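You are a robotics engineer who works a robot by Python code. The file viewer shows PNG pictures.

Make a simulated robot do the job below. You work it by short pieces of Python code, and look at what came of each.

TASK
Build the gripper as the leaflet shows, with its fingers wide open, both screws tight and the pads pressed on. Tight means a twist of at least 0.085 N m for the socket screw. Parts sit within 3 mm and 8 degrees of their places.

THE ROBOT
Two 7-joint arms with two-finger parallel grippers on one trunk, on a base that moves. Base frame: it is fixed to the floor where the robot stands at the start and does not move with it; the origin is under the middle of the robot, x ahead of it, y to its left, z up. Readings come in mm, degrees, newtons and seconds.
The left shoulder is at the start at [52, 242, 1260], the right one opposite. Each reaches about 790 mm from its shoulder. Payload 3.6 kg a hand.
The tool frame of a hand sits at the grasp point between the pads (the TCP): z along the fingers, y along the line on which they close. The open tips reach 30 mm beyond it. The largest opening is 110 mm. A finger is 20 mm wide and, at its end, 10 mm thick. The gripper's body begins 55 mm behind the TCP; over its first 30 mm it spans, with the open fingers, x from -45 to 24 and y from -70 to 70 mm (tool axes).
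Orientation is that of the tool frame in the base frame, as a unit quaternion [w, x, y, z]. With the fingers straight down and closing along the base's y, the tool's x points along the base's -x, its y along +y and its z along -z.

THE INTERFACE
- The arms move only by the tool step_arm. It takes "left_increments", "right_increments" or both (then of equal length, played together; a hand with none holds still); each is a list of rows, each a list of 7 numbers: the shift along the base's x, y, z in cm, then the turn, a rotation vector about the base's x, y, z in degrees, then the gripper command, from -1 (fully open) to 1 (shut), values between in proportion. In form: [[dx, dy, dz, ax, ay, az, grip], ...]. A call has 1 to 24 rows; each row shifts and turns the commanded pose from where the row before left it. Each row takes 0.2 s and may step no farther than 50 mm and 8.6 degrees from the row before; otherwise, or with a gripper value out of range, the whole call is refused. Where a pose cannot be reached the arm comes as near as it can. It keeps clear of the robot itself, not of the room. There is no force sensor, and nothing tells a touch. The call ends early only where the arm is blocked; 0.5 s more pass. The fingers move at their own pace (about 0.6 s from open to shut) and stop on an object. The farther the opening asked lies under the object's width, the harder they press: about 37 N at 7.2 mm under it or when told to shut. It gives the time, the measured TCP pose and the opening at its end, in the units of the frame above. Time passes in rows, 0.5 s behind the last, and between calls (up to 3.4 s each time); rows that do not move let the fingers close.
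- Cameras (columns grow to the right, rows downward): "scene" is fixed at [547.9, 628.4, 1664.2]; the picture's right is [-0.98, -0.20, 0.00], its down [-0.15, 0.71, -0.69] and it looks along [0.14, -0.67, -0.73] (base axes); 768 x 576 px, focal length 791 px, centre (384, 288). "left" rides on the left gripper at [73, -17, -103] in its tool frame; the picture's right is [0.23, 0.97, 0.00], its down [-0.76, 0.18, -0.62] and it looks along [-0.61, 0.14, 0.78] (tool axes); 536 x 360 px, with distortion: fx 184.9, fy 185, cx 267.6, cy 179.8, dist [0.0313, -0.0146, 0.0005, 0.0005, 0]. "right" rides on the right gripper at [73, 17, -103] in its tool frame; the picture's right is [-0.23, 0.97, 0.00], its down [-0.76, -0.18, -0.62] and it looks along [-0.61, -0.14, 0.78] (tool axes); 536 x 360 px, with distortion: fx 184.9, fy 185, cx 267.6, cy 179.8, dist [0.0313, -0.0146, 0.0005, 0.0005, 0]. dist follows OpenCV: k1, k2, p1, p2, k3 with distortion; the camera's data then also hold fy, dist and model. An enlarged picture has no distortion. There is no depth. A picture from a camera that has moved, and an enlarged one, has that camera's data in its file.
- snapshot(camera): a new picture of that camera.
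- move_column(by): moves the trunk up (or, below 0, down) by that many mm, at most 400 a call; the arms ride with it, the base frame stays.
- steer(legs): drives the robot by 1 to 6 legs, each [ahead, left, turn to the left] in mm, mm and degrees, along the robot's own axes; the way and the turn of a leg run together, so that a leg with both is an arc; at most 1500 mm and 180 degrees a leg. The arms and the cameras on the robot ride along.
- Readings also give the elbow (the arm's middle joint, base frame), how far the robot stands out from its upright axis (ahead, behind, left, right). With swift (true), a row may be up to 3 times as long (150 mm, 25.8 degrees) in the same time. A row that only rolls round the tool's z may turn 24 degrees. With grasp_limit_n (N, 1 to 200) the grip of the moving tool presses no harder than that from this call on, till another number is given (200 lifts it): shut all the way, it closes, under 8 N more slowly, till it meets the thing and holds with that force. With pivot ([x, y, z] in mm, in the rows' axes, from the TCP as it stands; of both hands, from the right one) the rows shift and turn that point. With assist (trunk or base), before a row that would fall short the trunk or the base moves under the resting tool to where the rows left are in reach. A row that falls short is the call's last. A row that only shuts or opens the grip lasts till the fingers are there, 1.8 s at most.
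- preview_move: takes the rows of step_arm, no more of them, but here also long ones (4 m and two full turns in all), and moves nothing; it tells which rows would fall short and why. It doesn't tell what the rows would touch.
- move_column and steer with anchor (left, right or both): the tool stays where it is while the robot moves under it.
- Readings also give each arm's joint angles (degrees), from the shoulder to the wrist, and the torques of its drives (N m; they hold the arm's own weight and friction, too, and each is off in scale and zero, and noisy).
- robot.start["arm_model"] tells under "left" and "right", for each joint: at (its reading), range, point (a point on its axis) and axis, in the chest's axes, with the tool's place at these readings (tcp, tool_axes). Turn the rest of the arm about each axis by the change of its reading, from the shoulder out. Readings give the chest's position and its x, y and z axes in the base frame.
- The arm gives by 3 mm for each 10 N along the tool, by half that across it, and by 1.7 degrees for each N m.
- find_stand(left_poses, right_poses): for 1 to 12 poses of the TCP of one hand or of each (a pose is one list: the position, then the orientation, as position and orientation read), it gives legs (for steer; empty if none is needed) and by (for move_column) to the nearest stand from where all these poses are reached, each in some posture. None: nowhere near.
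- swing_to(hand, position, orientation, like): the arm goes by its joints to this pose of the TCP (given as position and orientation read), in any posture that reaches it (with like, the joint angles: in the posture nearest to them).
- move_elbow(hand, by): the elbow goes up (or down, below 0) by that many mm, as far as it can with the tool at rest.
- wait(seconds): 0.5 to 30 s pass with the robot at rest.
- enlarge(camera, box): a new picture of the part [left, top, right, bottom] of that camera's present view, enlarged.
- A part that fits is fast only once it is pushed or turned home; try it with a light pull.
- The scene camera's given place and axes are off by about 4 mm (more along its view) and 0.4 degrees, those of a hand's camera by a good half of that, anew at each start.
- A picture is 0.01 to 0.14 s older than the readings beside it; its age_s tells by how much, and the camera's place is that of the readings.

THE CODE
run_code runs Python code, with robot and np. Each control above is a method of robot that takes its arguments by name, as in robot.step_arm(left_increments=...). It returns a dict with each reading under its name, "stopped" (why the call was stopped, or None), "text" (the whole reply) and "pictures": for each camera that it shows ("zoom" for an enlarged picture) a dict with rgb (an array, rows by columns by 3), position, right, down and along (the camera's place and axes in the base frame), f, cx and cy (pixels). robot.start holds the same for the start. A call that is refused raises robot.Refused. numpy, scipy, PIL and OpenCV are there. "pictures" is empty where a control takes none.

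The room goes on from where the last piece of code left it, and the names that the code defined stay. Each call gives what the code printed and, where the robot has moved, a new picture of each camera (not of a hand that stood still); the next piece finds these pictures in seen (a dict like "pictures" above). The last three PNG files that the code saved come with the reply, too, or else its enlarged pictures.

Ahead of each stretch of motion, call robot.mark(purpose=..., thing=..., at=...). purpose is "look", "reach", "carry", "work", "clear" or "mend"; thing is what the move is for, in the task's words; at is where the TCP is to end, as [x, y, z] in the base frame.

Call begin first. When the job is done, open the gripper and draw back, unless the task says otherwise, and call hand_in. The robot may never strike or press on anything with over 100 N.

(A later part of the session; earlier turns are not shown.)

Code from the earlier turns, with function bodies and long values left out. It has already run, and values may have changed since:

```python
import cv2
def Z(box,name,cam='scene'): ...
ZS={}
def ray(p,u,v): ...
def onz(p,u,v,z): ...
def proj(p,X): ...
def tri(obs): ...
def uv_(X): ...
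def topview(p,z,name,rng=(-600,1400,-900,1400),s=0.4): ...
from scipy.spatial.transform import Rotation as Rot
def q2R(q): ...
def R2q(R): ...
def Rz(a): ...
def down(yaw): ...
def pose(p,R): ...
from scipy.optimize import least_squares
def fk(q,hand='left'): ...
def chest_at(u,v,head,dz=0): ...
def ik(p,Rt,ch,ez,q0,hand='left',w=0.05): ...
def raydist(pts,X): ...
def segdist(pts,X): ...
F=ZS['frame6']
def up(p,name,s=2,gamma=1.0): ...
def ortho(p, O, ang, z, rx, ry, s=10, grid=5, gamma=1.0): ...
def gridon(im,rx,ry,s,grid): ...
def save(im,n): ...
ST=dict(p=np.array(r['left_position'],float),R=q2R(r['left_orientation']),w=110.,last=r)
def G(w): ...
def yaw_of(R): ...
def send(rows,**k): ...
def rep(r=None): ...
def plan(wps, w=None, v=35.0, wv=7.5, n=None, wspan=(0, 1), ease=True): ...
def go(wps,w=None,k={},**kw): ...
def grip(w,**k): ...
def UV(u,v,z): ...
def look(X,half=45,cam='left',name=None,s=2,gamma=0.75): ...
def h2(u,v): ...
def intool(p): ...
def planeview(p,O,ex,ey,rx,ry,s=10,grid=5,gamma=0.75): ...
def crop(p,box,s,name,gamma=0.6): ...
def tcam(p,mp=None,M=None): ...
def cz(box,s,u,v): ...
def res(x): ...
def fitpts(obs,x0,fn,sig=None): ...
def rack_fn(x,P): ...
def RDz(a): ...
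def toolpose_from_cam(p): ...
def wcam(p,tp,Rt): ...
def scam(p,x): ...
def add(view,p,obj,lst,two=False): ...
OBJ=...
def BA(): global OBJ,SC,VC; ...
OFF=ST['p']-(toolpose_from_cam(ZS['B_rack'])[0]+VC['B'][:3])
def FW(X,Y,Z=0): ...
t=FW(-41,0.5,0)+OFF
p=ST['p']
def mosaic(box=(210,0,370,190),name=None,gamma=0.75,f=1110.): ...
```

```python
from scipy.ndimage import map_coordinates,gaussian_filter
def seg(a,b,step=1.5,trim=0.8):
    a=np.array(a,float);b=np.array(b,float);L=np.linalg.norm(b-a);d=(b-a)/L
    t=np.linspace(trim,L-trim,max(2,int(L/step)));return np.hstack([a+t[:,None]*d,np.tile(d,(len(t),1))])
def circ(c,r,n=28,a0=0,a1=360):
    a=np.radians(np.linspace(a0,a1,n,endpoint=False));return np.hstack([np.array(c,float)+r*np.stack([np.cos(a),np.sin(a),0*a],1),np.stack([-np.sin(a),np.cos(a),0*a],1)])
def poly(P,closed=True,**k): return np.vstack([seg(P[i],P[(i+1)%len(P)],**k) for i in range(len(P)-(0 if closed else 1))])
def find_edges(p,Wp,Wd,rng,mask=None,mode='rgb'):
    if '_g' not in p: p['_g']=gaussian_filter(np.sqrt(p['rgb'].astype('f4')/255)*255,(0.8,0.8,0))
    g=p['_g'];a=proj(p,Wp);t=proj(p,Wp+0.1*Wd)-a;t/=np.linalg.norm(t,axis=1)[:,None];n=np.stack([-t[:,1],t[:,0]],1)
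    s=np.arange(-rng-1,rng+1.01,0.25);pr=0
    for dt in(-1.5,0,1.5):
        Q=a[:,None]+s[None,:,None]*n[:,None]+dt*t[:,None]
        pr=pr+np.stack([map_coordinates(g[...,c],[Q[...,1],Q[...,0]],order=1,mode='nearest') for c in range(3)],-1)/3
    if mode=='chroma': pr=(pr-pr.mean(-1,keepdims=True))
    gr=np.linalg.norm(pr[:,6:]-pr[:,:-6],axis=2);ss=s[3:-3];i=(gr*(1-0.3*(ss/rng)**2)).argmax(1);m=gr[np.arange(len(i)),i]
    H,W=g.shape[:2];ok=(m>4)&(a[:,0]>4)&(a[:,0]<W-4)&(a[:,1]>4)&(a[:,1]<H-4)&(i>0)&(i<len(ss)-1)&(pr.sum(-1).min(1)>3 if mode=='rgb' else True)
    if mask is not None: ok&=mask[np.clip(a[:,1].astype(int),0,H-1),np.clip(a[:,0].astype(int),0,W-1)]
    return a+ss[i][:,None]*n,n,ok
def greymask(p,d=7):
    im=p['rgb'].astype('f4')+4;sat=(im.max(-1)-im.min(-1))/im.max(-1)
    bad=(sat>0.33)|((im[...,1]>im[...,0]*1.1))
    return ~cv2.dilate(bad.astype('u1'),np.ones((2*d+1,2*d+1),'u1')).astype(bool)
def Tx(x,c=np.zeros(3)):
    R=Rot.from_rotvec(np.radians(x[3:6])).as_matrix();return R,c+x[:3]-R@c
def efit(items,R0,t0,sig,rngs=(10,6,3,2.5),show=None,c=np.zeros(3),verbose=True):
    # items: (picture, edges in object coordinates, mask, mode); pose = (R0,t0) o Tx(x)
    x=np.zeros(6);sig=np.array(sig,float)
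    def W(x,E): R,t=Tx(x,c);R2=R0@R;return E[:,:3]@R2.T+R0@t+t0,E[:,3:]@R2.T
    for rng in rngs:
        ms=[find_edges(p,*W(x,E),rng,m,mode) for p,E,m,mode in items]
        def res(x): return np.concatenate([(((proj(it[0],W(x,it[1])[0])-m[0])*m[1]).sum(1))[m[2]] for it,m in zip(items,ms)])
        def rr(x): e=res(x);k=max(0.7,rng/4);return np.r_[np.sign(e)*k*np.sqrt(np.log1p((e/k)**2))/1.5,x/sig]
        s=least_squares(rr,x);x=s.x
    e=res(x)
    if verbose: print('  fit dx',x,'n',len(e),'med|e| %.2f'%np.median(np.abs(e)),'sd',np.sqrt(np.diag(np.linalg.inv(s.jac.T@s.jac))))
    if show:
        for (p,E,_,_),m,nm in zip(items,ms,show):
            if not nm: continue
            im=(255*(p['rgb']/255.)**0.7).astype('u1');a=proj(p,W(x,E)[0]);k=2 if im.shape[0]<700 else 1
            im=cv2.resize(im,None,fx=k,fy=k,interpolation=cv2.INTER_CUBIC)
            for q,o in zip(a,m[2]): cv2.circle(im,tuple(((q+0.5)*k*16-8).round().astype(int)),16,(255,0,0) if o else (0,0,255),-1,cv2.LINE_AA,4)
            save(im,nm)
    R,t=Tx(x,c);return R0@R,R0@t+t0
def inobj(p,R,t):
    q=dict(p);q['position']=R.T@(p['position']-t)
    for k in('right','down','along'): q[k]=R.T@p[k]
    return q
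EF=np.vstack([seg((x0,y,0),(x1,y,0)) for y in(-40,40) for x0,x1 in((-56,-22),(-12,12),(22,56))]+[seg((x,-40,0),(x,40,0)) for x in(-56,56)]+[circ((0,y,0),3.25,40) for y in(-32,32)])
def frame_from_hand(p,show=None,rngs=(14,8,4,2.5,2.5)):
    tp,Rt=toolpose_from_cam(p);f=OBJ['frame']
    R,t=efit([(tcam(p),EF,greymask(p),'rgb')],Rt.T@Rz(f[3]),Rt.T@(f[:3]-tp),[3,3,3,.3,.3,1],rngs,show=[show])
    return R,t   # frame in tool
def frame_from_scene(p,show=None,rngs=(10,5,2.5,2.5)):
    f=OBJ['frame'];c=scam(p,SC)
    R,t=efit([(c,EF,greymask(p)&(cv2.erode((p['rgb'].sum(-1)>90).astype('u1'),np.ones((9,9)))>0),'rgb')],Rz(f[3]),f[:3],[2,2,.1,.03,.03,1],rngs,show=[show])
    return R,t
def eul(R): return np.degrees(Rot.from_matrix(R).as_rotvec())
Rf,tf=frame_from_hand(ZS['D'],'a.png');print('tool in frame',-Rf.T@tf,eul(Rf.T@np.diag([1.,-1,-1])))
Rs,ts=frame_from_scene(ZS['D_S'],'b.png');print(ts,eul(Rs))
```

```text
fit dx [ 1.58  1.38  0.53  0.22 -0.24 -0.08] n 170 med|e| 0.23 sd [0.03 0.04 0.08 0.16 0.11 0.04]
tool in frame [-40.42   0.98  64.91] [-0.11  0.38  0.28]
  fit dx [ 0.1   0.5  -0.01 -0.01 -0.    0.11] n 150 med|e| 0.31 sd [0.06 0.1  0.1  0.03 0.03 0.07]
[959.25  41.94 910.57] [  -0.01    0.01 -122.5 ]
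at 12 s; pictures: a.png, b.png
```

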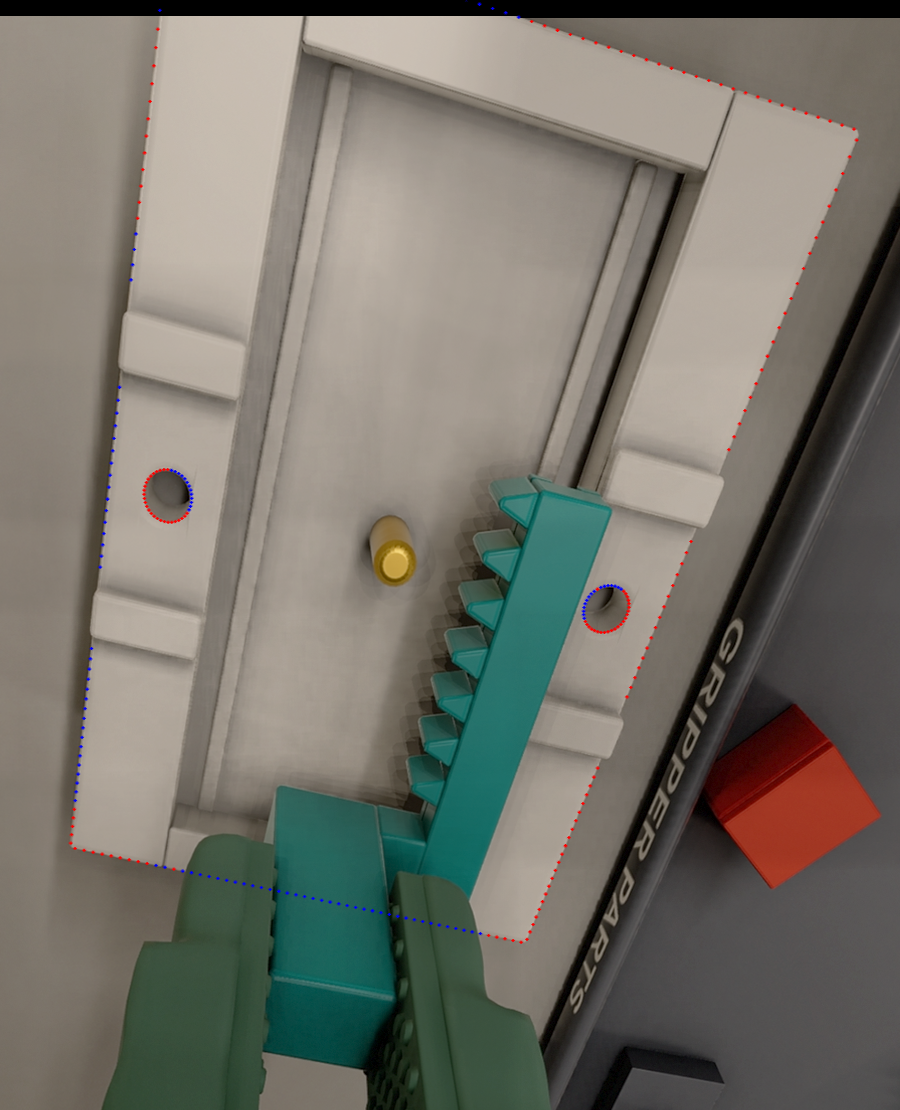

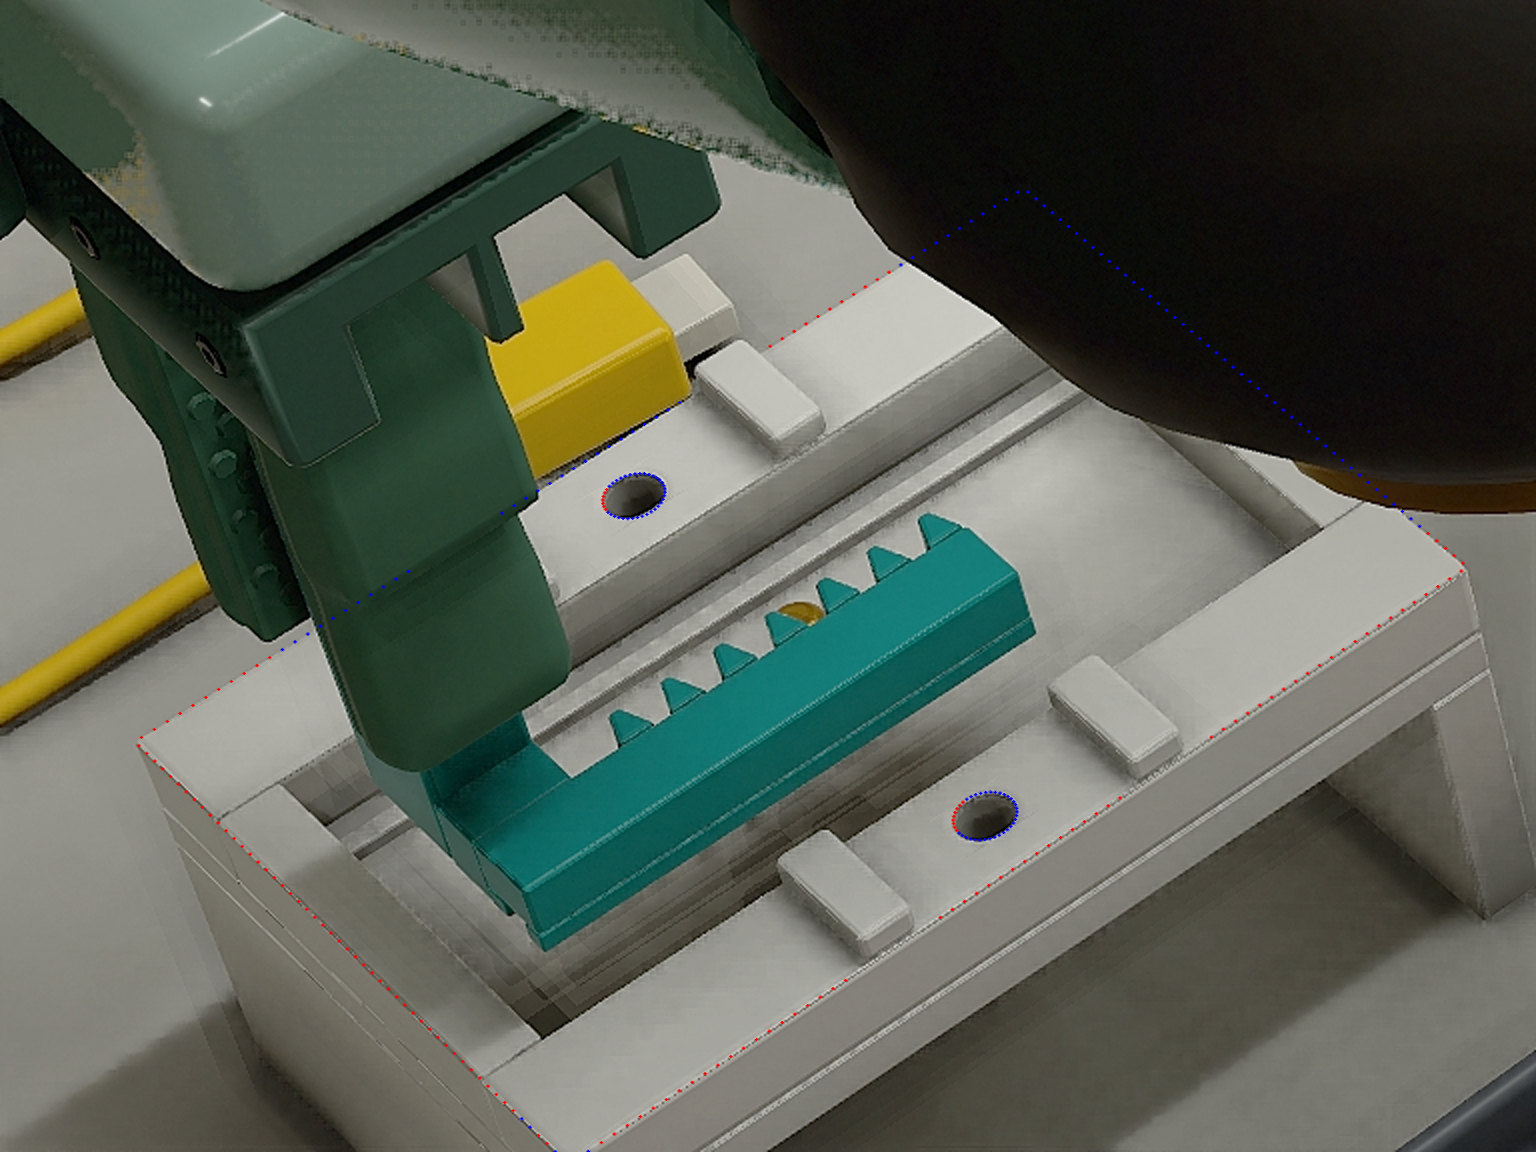

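```python
def greymask(p,d=5):
    im=p['rgb'].astype('f4')+25;sat=(im.max(-1)-im.min(-1))/im.max(-1)
    bad=(sat>0.30)|((im[...,1]>im[...,0]*1.1))
    return ~cv2.dilate(bad.astype('u1'),np.ones((2*d+1,2*d+1),'u1')).astype(bool)
def frame_from_scene(p,show=None,rngs=(10,5,2.5,2.5)):
    f=OBJ['frame'];c=scam(p,SC)
    return efit([(c,EF,greymask(p),'rgb')],Rz(f[3]),f[:3],[2,2,.1,.03,.03,1],rngs,show=[show])
Rf,tf=frame_from_hand(ZS['D']);print('tool in frame',-Rf.T@tf,eul(Rf.T@np.diag([1.,-1,-1])))
Rs,ts=frame_from_scene(ZS['D_S']);print(ts,eul(Rs))
Rs0,ts0=frame_from_scene(F);print(ts0,eul(Rs0))
Hc=inobj(tcam(ZS['D']),Rf,tf);Sc=inobj(scam(ZS['D_S'],SC),Rs,ts);Sc0=inobj(scam(F,SC),Rs0,ts0)
for n,a,b in [('outer end',(612,508),(1019,573)),('inner end',(541,491),(968,529)),('tooth7',(502,500),(924,516)),('tooth1',(417,781),(615,712)),('bottom end',(599,491),(1036,632))]:
    print(n,tri([(Hc,*a),(Sc,*h2(*b))]))
for n,a,b in [('pin',(396,564),(371,197)),('rail',(340,68),(497,92)),('innerFR',(305,40),(484,57)),('innerNR',(707,168),(599,160)),('lug',(722,480),(537,247))]: print(n,tri([(Hc,*a),(Sc0,*b)]))
save(np.hstack([ortho(Hc,(0,0),0,-9.8,(20,58),(-42,42),s=11,gamma=0.9),ortho(Hc,(0,0),0,-8,(20,58),(-42,42),s=11,gamma=0.9),ortho(Hc,(0,0),0,0,(-25,58),(-42,42),s=11,gamma=0.9)]),'a.png')
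```

```text
fit dx [ 1.57  1.41  0.59  0.19 -0.24 -0.09] n 219 med|e| 0.24 sd [0.03 0.03 0.07 0.16 0.11 0.03]
tool in frame [-40.4    0.92  64.85] [-0.08  0.39  0.28]
  fit dx [ 0.07  0.49 -0.02 -0.01 -0.    0.06] n 225 med|e| 0.48 sd [0.05 0.1  0.1  0.03 0.03 0.06]
[959.27  41.96 910.56] [  -0.01    0.01 -122.55]
  fit dx [ 0.09  0.52 -0.04 -0.02  0.01  0.03] n 291 med|e| 0.26 sd [0.05 0.1  0.1  0.03 0.03 0.06]
[959.28  41.93 910.54] [  -0.      0.02 -122.58]
outer end (array([ 15.18, -22.65,  18.23]), [0.01, 0.01])
inner end (array([ 15.02, -13.61,  18.09]), [0.12, 0.12])
tooth7 (array([12.9 , -9.2 , 18.43]), [0.04, 0.04])
tooth1 (array([-24.52,  -9.24,  18.31]), [0.42, 0.42])
bottom end (array([ 15.25, -22.75,   9.02]), [0.1, 0.1])
pin (array([ 0.1 , -0.23,  5.29]), [0.1, 0.1])
rail (array([47.94, 19.63, -9.45]), [0.15, 0.15])
innerFR (array([48.86, 23.89, -0.57]), [0.02, 0.02])
innerNR (array([ 48.66, -24.51,  -0.99]), [0.33, 0.33])
lug (array([ 19.55, -39.81,   2.87]), [0.02, 0.02])
at 12 s; pictures: a.png
```

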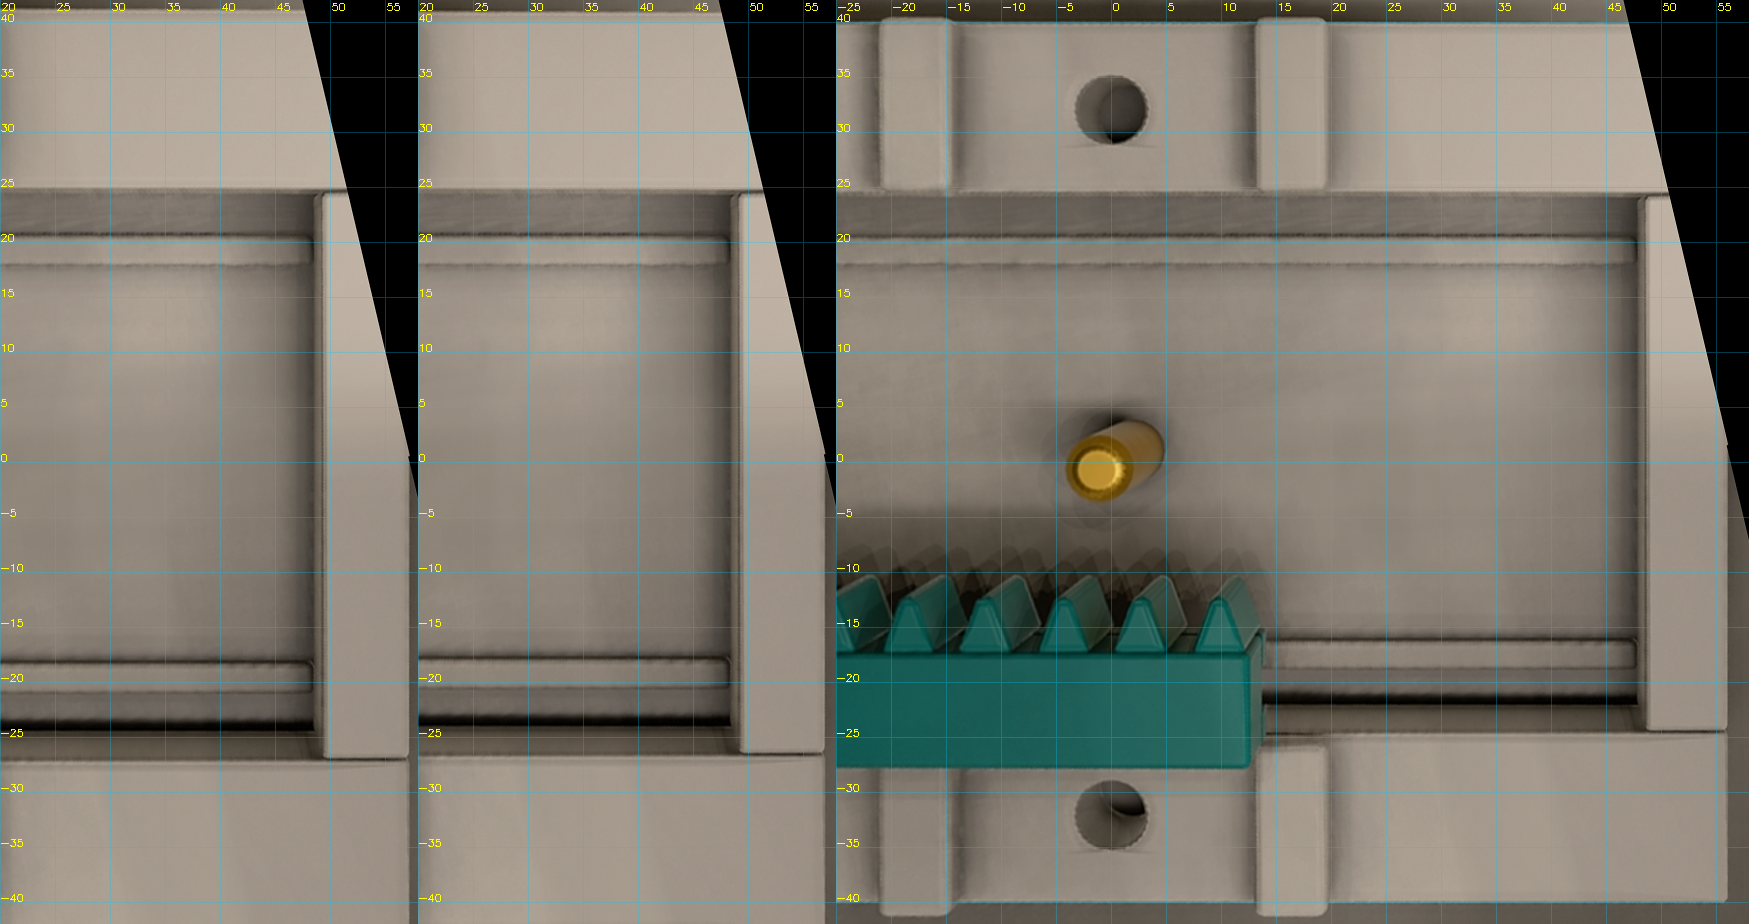

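```python
TX=[42-28.27+6.283*i for i in range(7)];RH=9.6;RL=53.7
def teeth(z=0,idx=range(7)): return np.vstack([poly([(TX[i]-2.3,-14.5,z),(TX[i]-0.7,-10.1,z),(TX[i]+0.7,-10.1,z),(TX[i]+2.3,-14.5,z)],False,step=0.8,trim=0.5) for i in idx])
ERh=np.vstack([seg((2,-24,0),(RL,-24,0),1),seg((RL,-24,0),(RL,-14.5,0),1),seg((6,-8,-RH),(6,8,-RH),1),seg((6,8,-RH),(6,8,8),1),seg((7,-14.5,0),(RL,-14.5,0),1),teeth()])
ERs=np.vstack([teeth(),seg((RL,-24,0),(RL,-14.5,0),1),seg((RL,-24,0),(RL,-24,-RH),1),seg((-6,-24,-RH),(RL,-24,-RH),1),seg((-6,-15,-RH),(-6,8,-RH),1),seg((6,-14.5,0),(6,-8,0),1),seg((-6,8,-RH),(-6,8,5),1)])
Rr,tr=efit([(Hc,ERh,None,'rgb'),(Sc,ERs,None,'chroma')],np.eye(3),np.array([-38.5,1,18.3]),[2,2,2,1,1,1],(6,4,2.5,2.5),show=['a.png','b.png'],c=np.array([24,-19,0.]))
print(tr,eul(Rr),[Rr@q+tr for q in ([-6,-19.25,-RH],[RL,-19.25,-RH],[0,8,-RH])])
print('rack in tool',Rf@tr+tf,eul(np.diag([1.,-1,-1])@Rf@Rr))
```

```text
fit dx [-0.18  0.31  0.15  1.19  0.13 -0.17] n 422 med|e| 0.47 sd [0.03 0.02 0.06 0.47 0.16 0.07]
[-38.62   1.37  18.9 ] [ 1.19  0.13 -0.17] [array([-44.7 , -17.66,   8.92]), array([ 15.  , -17.83,   8.78]), array([-38.62,   9.57,   9.47])]
rack in tool [ 2.1  -0.52 45.94] [ 1.27 -0.26 -0.45]
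at 12 s; pictures: a.png, b.png
```

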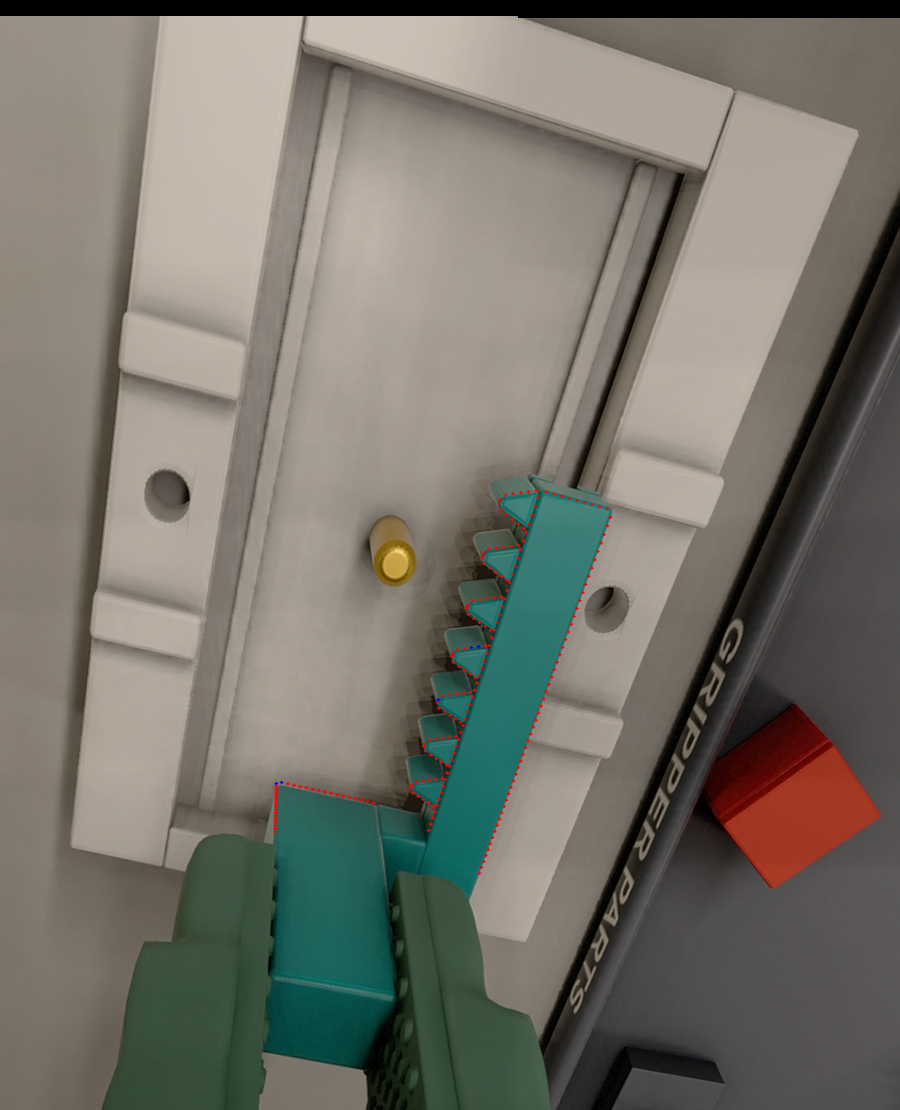

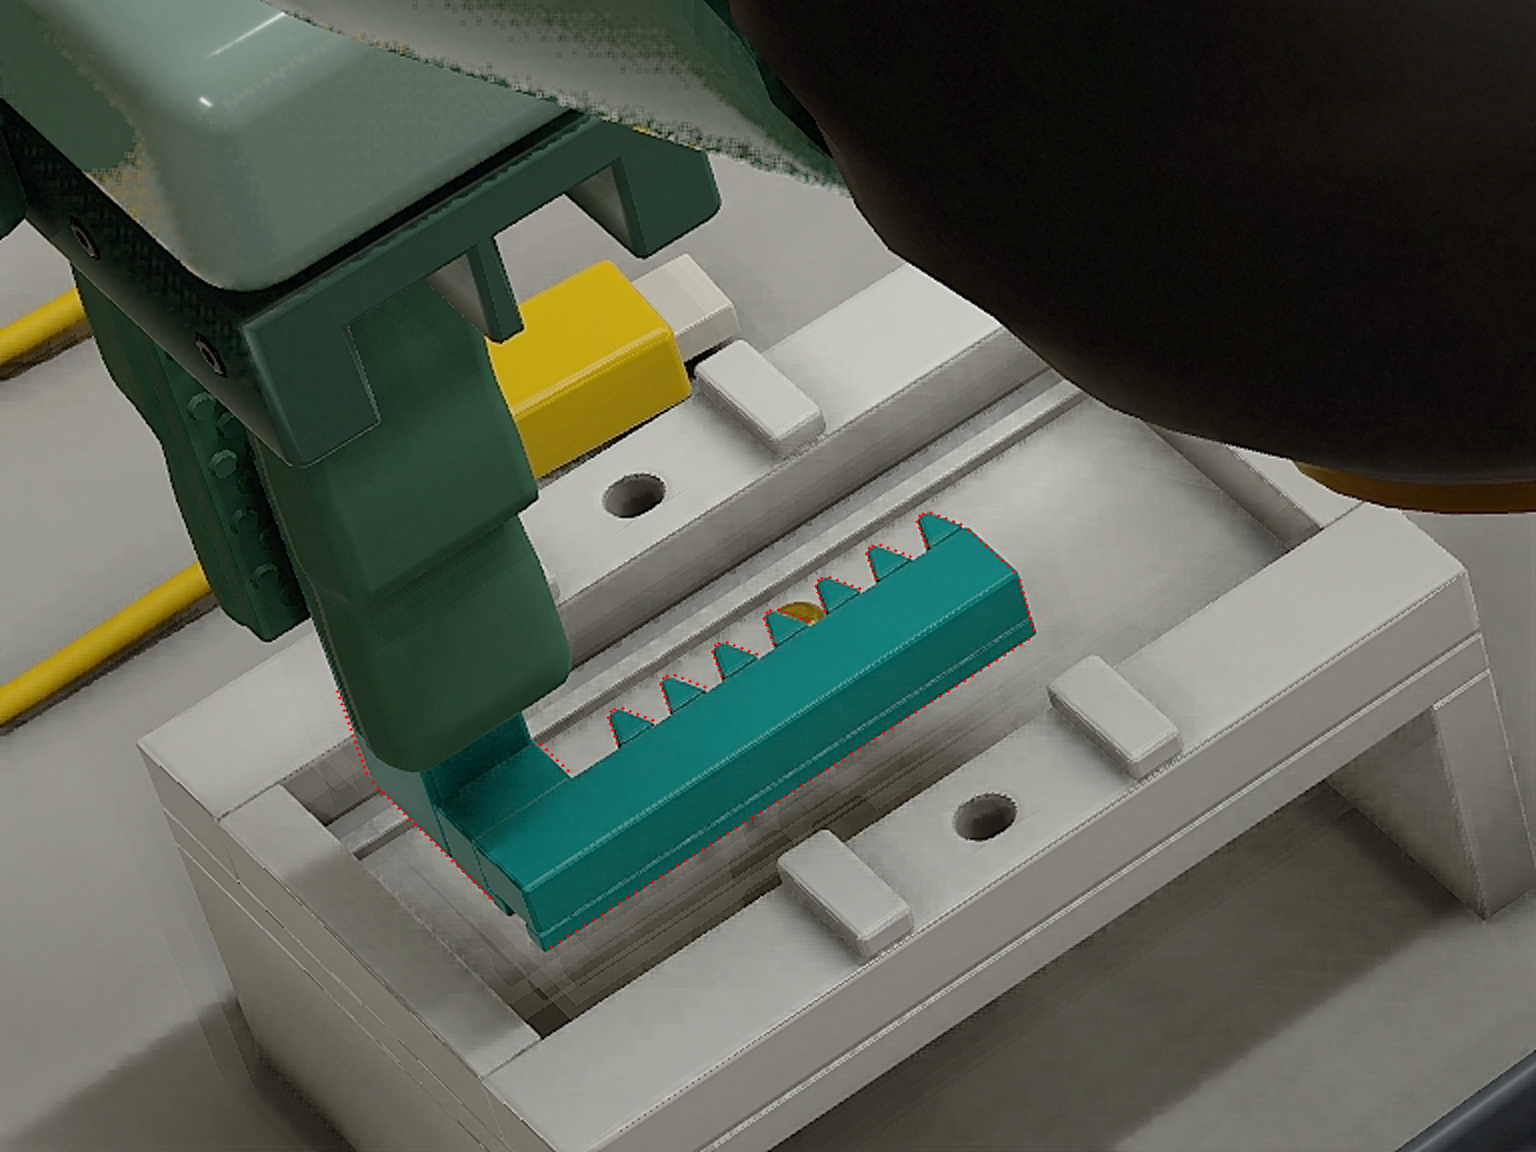

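```python
OBJ['frame']=np.array([959.27,41.95,910.55,-122.57])
def FD(dx,dy,dz): return Rz(OBJ['frame'][3])@np.array([dx,dy,dz],float)
p=ST['p'].copy();y=ST['yaw']
go([list(p+FD(-2.0,-0.7,-6))+[y+0.1],list(p+FD(-2.6,-0.9,-15))+[y+0.15]],v=5)
RT1=(Rf@Rr,Rf@tr+tf)
def both(name=None,box=(215,0,365,185),X=(0,0,5),sname=None):
    D=mosaic(box,name);Sx=look(FW(*X),64,cam='scene',name=sname)
    Rf,tf=frame_from_hand(D);Rs,ts=frame_from_scene(Sx)
    print('tool in frame',-Rf.T@tf,eul(Rf.T@np.diag([1.,-1,-1])),' frame in base',ts,eul(Rs)[2])
    return inobj(tcam(D),Rf,tf),inobj(scam(Sx,SC),Rs,ts),Rf,tf
Hc,Sc,Rf,tf=both('a.png',sname='b.png')
print('rack from tool',Rf.T@(RT1[1]-tf),eul(Rf.T@RT1[0]))
save(ortho(Hc,(0,0),0,-8,(-5,30),(-30,-5),s=25,grid=1,gamma=0.8),'c.png')
```

```text
t 14.2 pos [984.3  77.3 961.7] err [-0.08  0.19 -0.3 ] rot err [-0.15 -0.21  0.09] open 15.1 
 q [97.6, 75.3, -116.8, 69.7, 122.2, -79.8, 120.5] tq [11.23, -0.21, 7.62, -2.39, 0.11, -0.12, 0.0] elbow [ 506.  610. 1261.]
  fit dx [ 0.71  0.95  0.18  0.24 -0.29 -0.04] n 202 med|e| 0.25 sd [0.03 0.03 0.07 0.16 0.1  0.04]
  fit dx [-0.05  0.03 -0.01 -0.01 -0.   -0.01] n 217 med|e| 0.26 sd [0.05 0.1  0.1  0.03 0.03 0.06]
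tool in frame [-44.06   0.83  49.84] [-0.07  0.37  0.29]  frame in base [959.33  41.98 910.54] -122.58494695081313
rack from tool [-42.26   1.3    3.89] [ 1.2   0.11 -0.16]
at 14 s; pictures: scene, left, a.png, b.png, c.png
```

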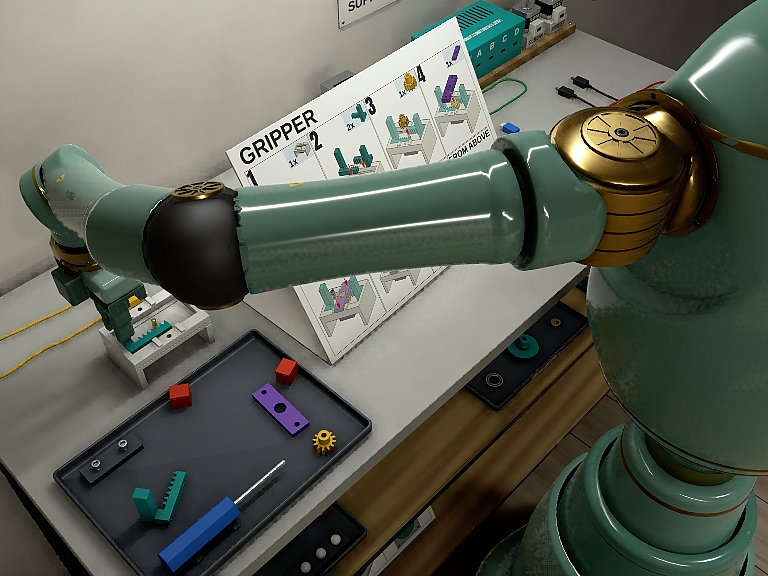

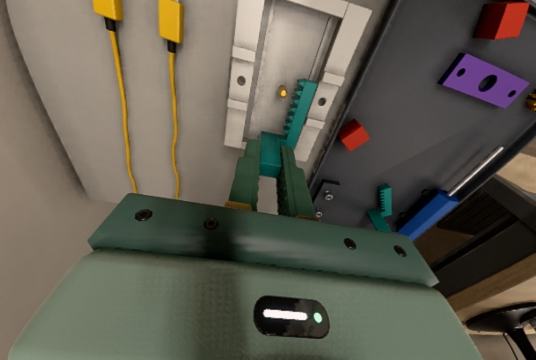

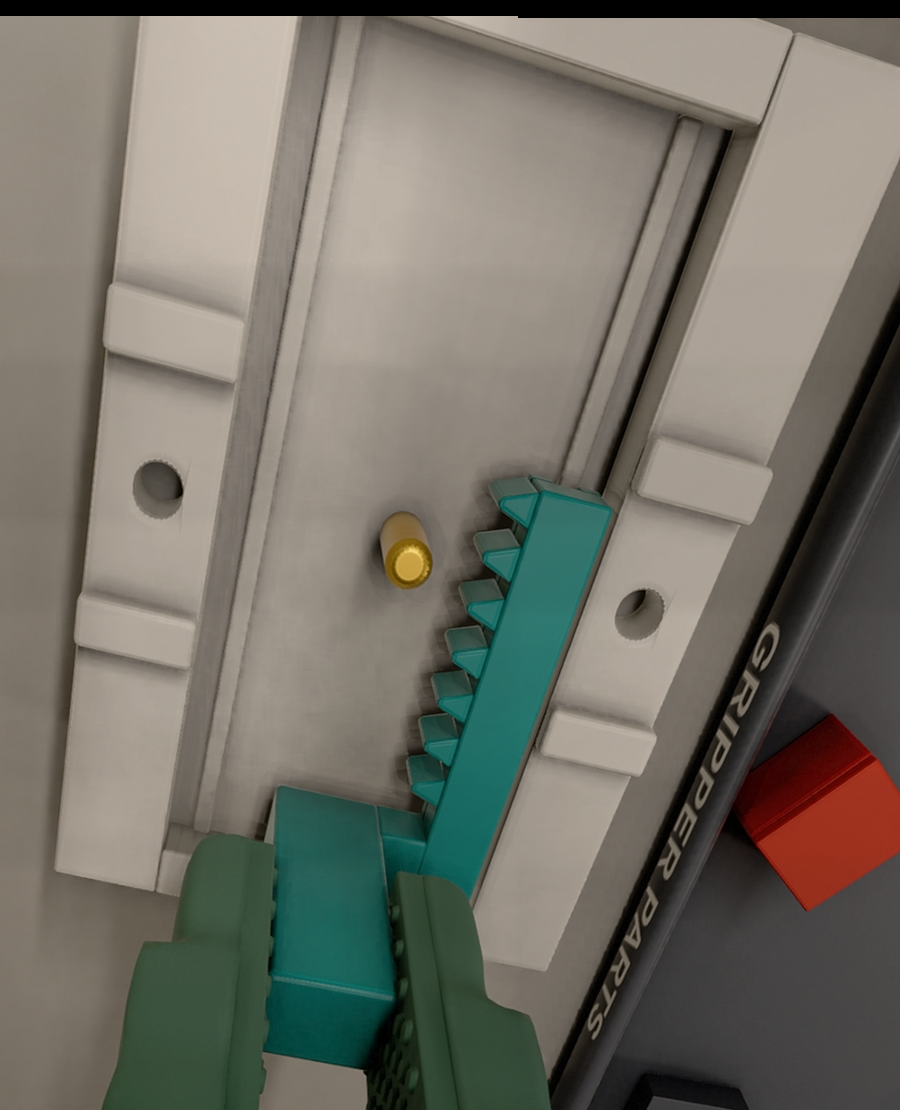

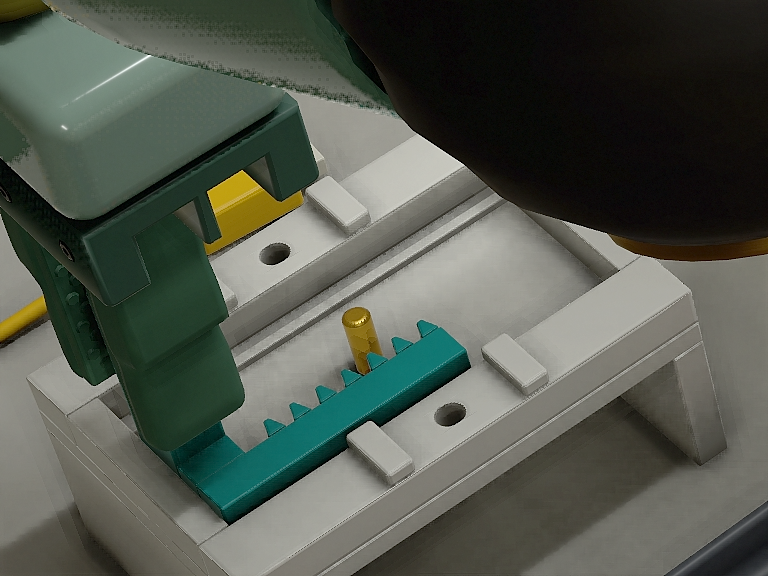

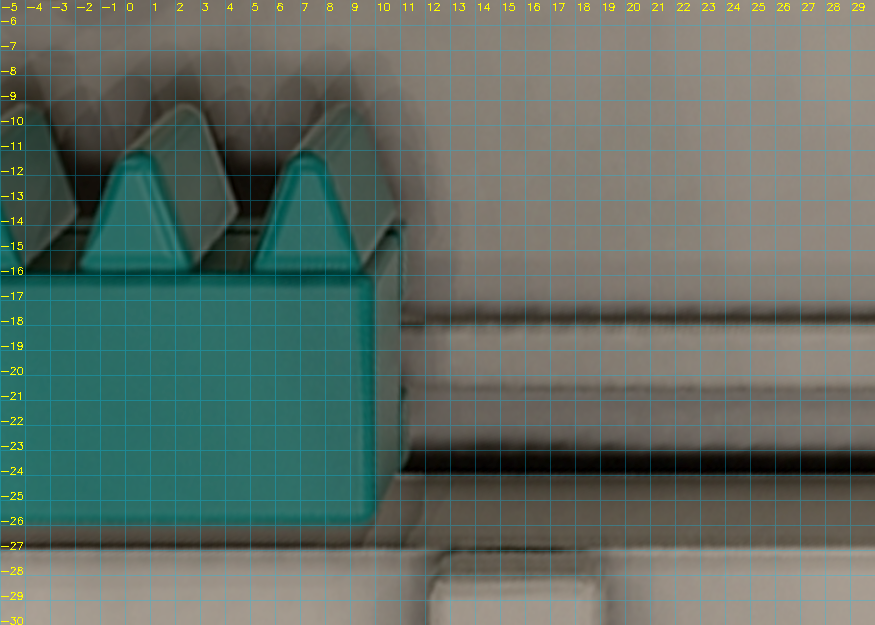

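```python
p=ST['p'].copy();y=ST['yaw']
go([list(p+FD(0.1,-1.15,-1))+[y+0.1],list(p+FD(0.1,-1.25,-4.6))+[y+0.1]],v=1.5)
Hc,Sc,Rf,tf=both('a.png',sname='b.png')
print('rack from tool',Rf.T@(RT1[1]-tf),eul(Rf.T@RT1[0]))
save(ortho(Hc,(0,0),0,0,(-40,20),(-30,5),s=20,grid=5,gamma=0.8),'c.png')
```

```text
t 15.3 pos [981.9  76.  956.4] err [-1.38 -1.7  -1.  ] rot err [-0.1  -0.06 -0.01] open 15.1 
 q [97.0, 75.3, -116.9, 69.9, 121.9, -79.0, 120.4] tq [10.66, 0.25, 7.45, -2.17, 0.05, 0.01, -0.01] elbow [ 505.  612. 1257.]
  fit dx [ 1.35  2.11 -1.05  0.22 -0.24 -0.04] n 205 med|e| 0.24 sd [0.03 0.03 0.07 0.16 0.1  0.04]
  fit dx [-0.04  0.04 -0.01 -0.01 -0.   -0.03] n 213 med|e| 0.28 sd [0.05 0.1  0.1  0.03 0.03 0.07]
tool in frame [-43.22  -0.44  46.44] [-0.1   0.39  0.28]  frame in base [959.32  41.96 910.54] -122.59933259408479
rack from tool [-41.43   0.01   0.49] [ 1.17  0.13 -0.17]
at 15 s; pictures: scene, left, a.png, b.png, c.png
```

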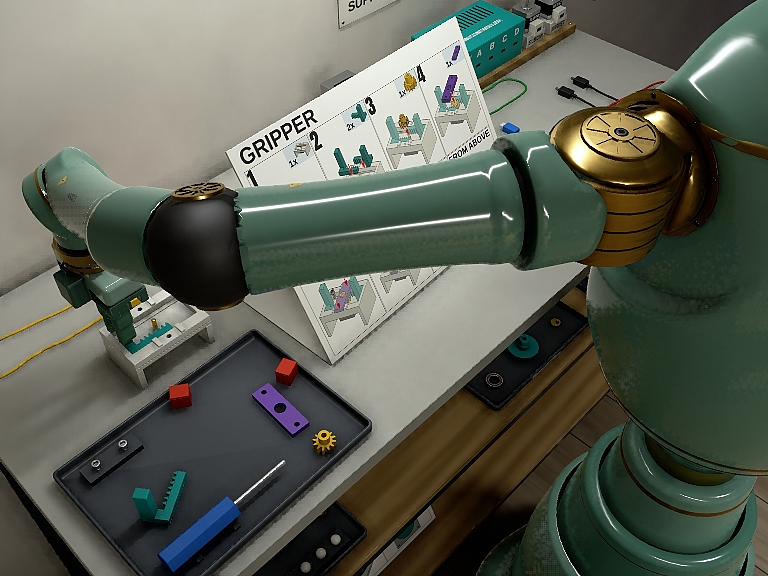

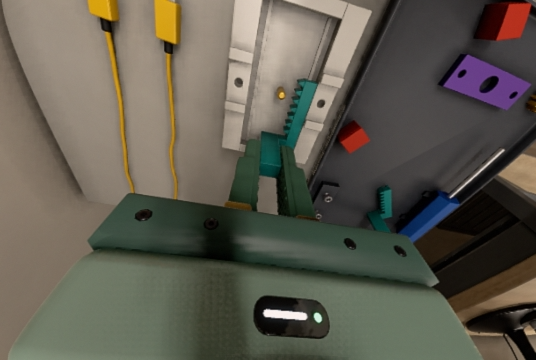

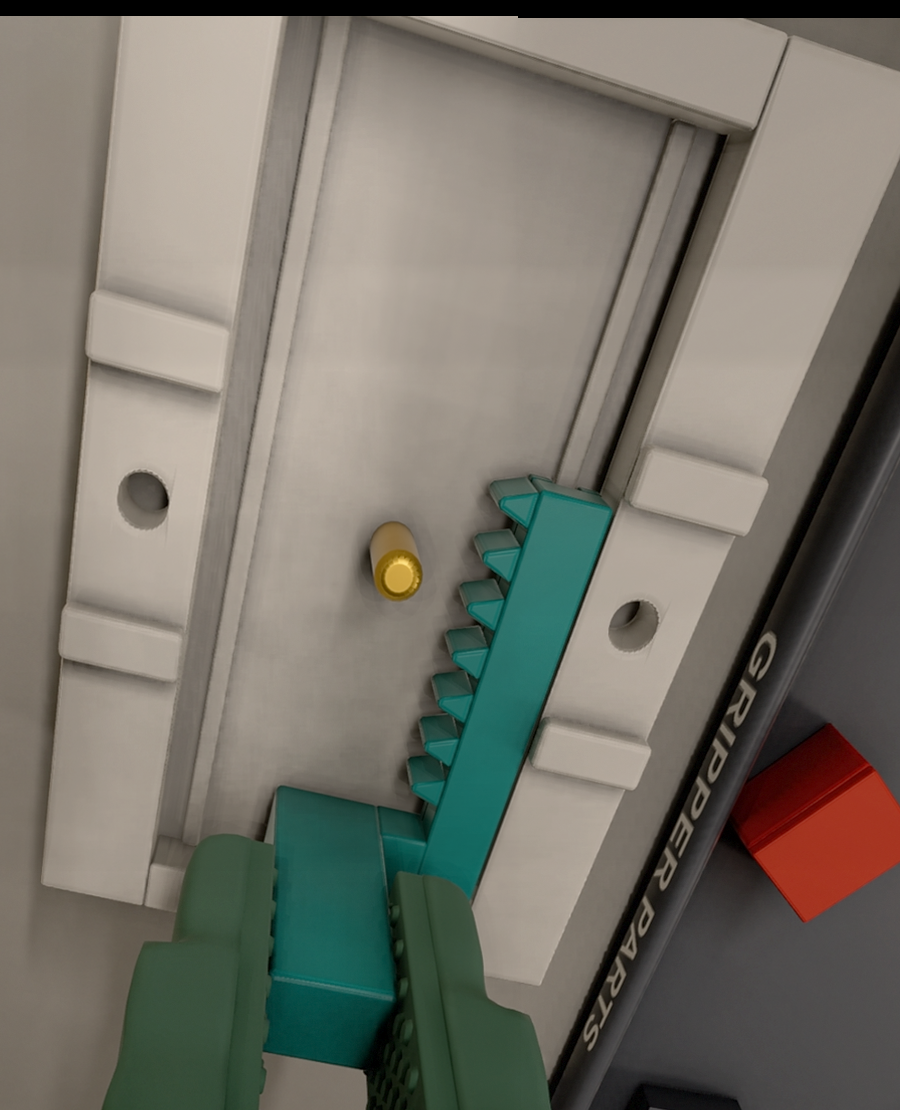

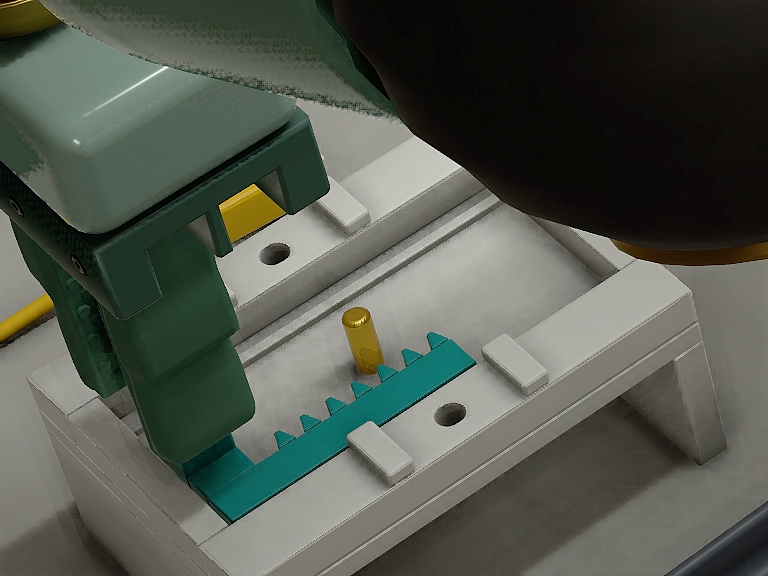

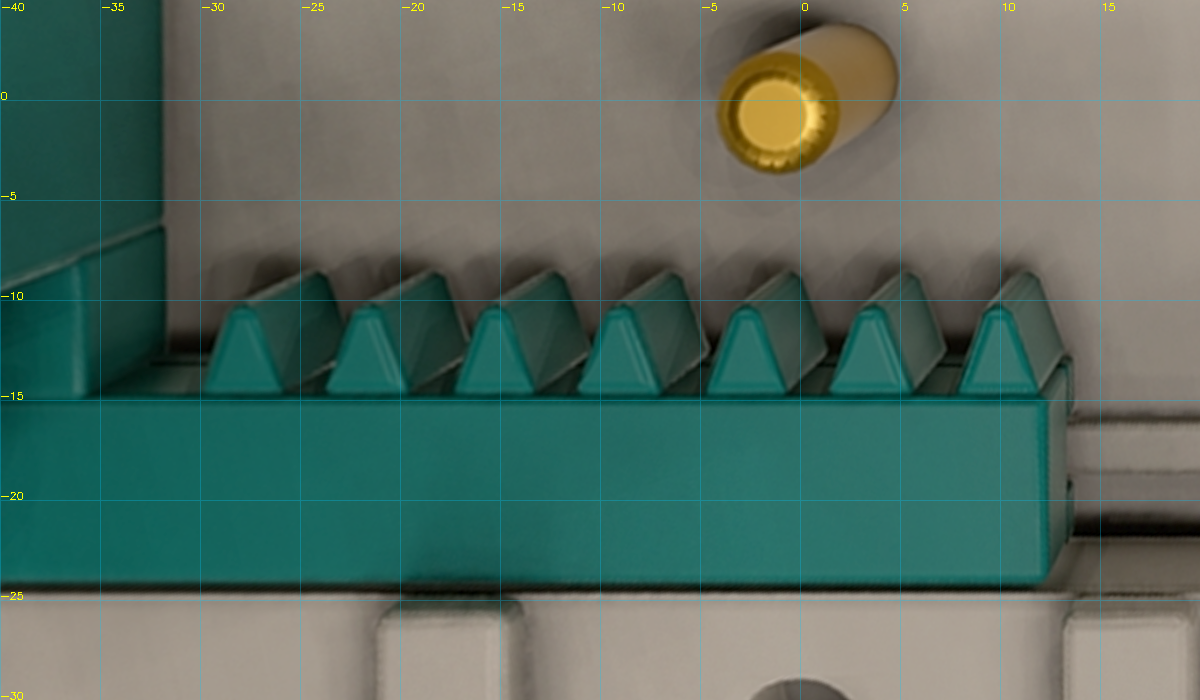

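```python
Rr,tr=efit([(Hc,ERh,None,'rgb'),(Sc,np.vstack([teeth(),seg((RL,-24,0),(RL,-14.5,0),1),seg((6,-14.5,0),(6,-8,0),1)]),None,'chroma')],np.eye(3),np.array([-41.5,0,0.]),[2,2,2,.2,.5,1],(6,4,2.5,2.5),c=np.array([24,-19,0.]));print(tr,eul(Rr))
p=ST['p'].copy();y=ST['yaw']
go([list(p+FD(-0.7,0,0.5))+[y]],n=1)
Hc,Sc,Rf,tf=both()
print('rack from tool',Rf.T@(RT1[1]-tf),eul(Rf.T@RT1[0]))
save(ortho(Hc,(0,0),0,0,(-40,20),(-30,5),s=20,grid=5,gamma=0.8),'c.png')
```

```text
fit dx [-0.16 -0.55  0.23  0.01  0.43 -0.07] n 313 med|e| 0.48 sd [0.03 0.03 0.08 0.19 0.22 0.11]
[-41.63  -0.52   0.42] [ 0.01  0.43 -0.07]
t 15.8 pos [983.   77.5 957.6] err [-0.65 -0.79 -0.3 ] rot err [-0.15 -0.21 -0.01] open 15.1 
 q [97.1, 75.4, -116.8, 69.9, 121.9, -79.1, 120.4] tq [11.07, 0.93, 7.67, -2.41, 0.14, -0.11, -0.03] elbow [ 505.  612. 1257.]
  fit dx [ 0.56  1.44  1.48  0.18 -0.25 -0.09] n 205 med|e| 0.26 sd [0.03 0.03 0.07 0.16 0.1  0.04]
  fit dx [-0.05  0.03 -0.01 -0.01 -0.   -0.03] n 221 med|e| 0.26 sd [0.05 0.1  0.1  0.03 0.03 0.06]
tool in frame [-43.72  -0.5   46.24] [-0.12  0.4   0.29]  frame in base [959.32  41.97 910.54] -122.59883850215877
rack from tool [-41.95  -0.07   0.28] [ 1.15  0.14 -0.16]
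at 16 s; pictures: scene, c.png
```

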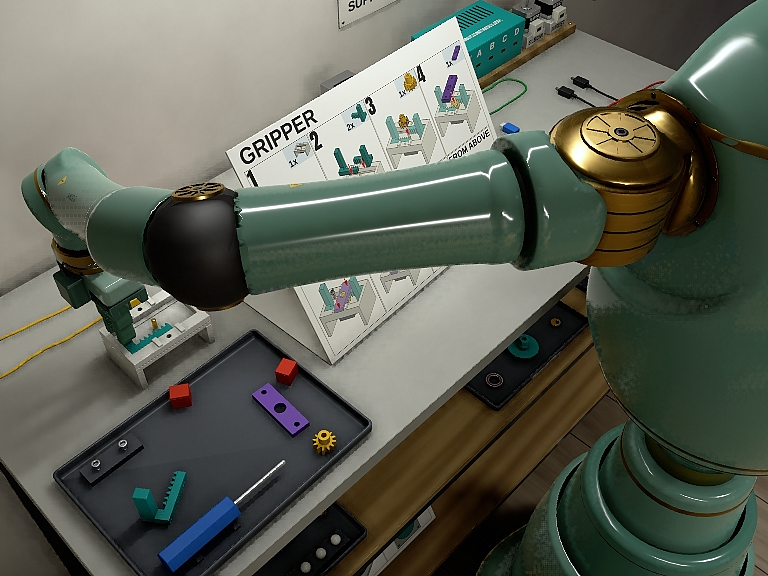

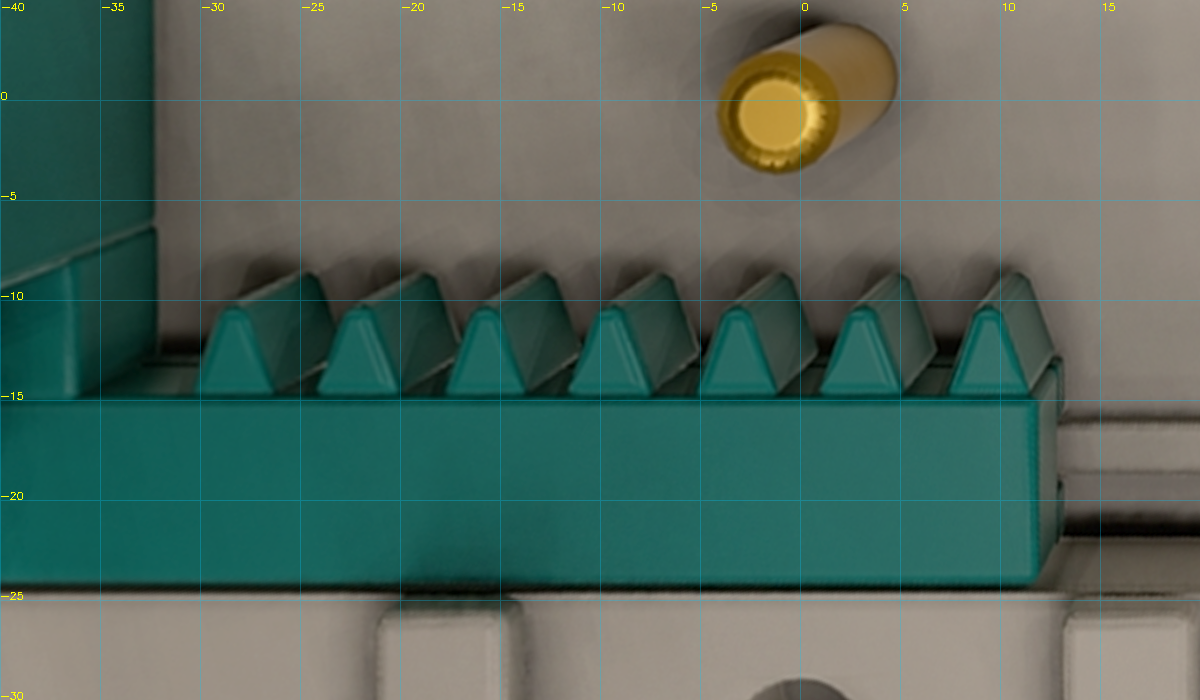

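```python
Sr=scam(ZS['racks'],SC);c2=onz(Sr,167,392,914.6);print(c2)
A0=seen['left']
robot.mark(purpose='clear',thing='first finger rack',at=[983,77,1000])
rows=[[0,0,0,0,0,0,G(30)]];send(rows);ST['w']=30
robot.mark(purpose='reach',thing='second finger rack',at=[float(c2[0]),float(c2[1]),919.6])
p=ST['p'].copy();OFF=np.array([0.5,-1.0,0.7]);t=c2+OFF
go([[p[0],p[1],992,57.7],[950,140,1003,68],[t[0]+6,t[1]-12,980,90],[t[0],t[1],960,94]],36,v=32)
ZS['E']=mosaic((215,60,340,200),'a.png')
ZS['E_S']=look(FW(0,0,5),64,cam='scene',name='b.png')
```

```text
[875.76 271.49 914.6 ]
t 19.3 pos [875.1 269.3 960.7] err [-1.16 -1.19  0.7 ] rot err [-0.07 -0.25 -0.03] open 36.0 
 q [102.0, 114.8, -112.5, 95.5, 111.1, -87.8, 149.5] tq [0.57, -1.59, 8.36, -0.81, 0.08, -0.09, -0.02] elbow [ 307.  664. 1228.]
at 19 s; pictures: scene, left, a.png, b.png
```

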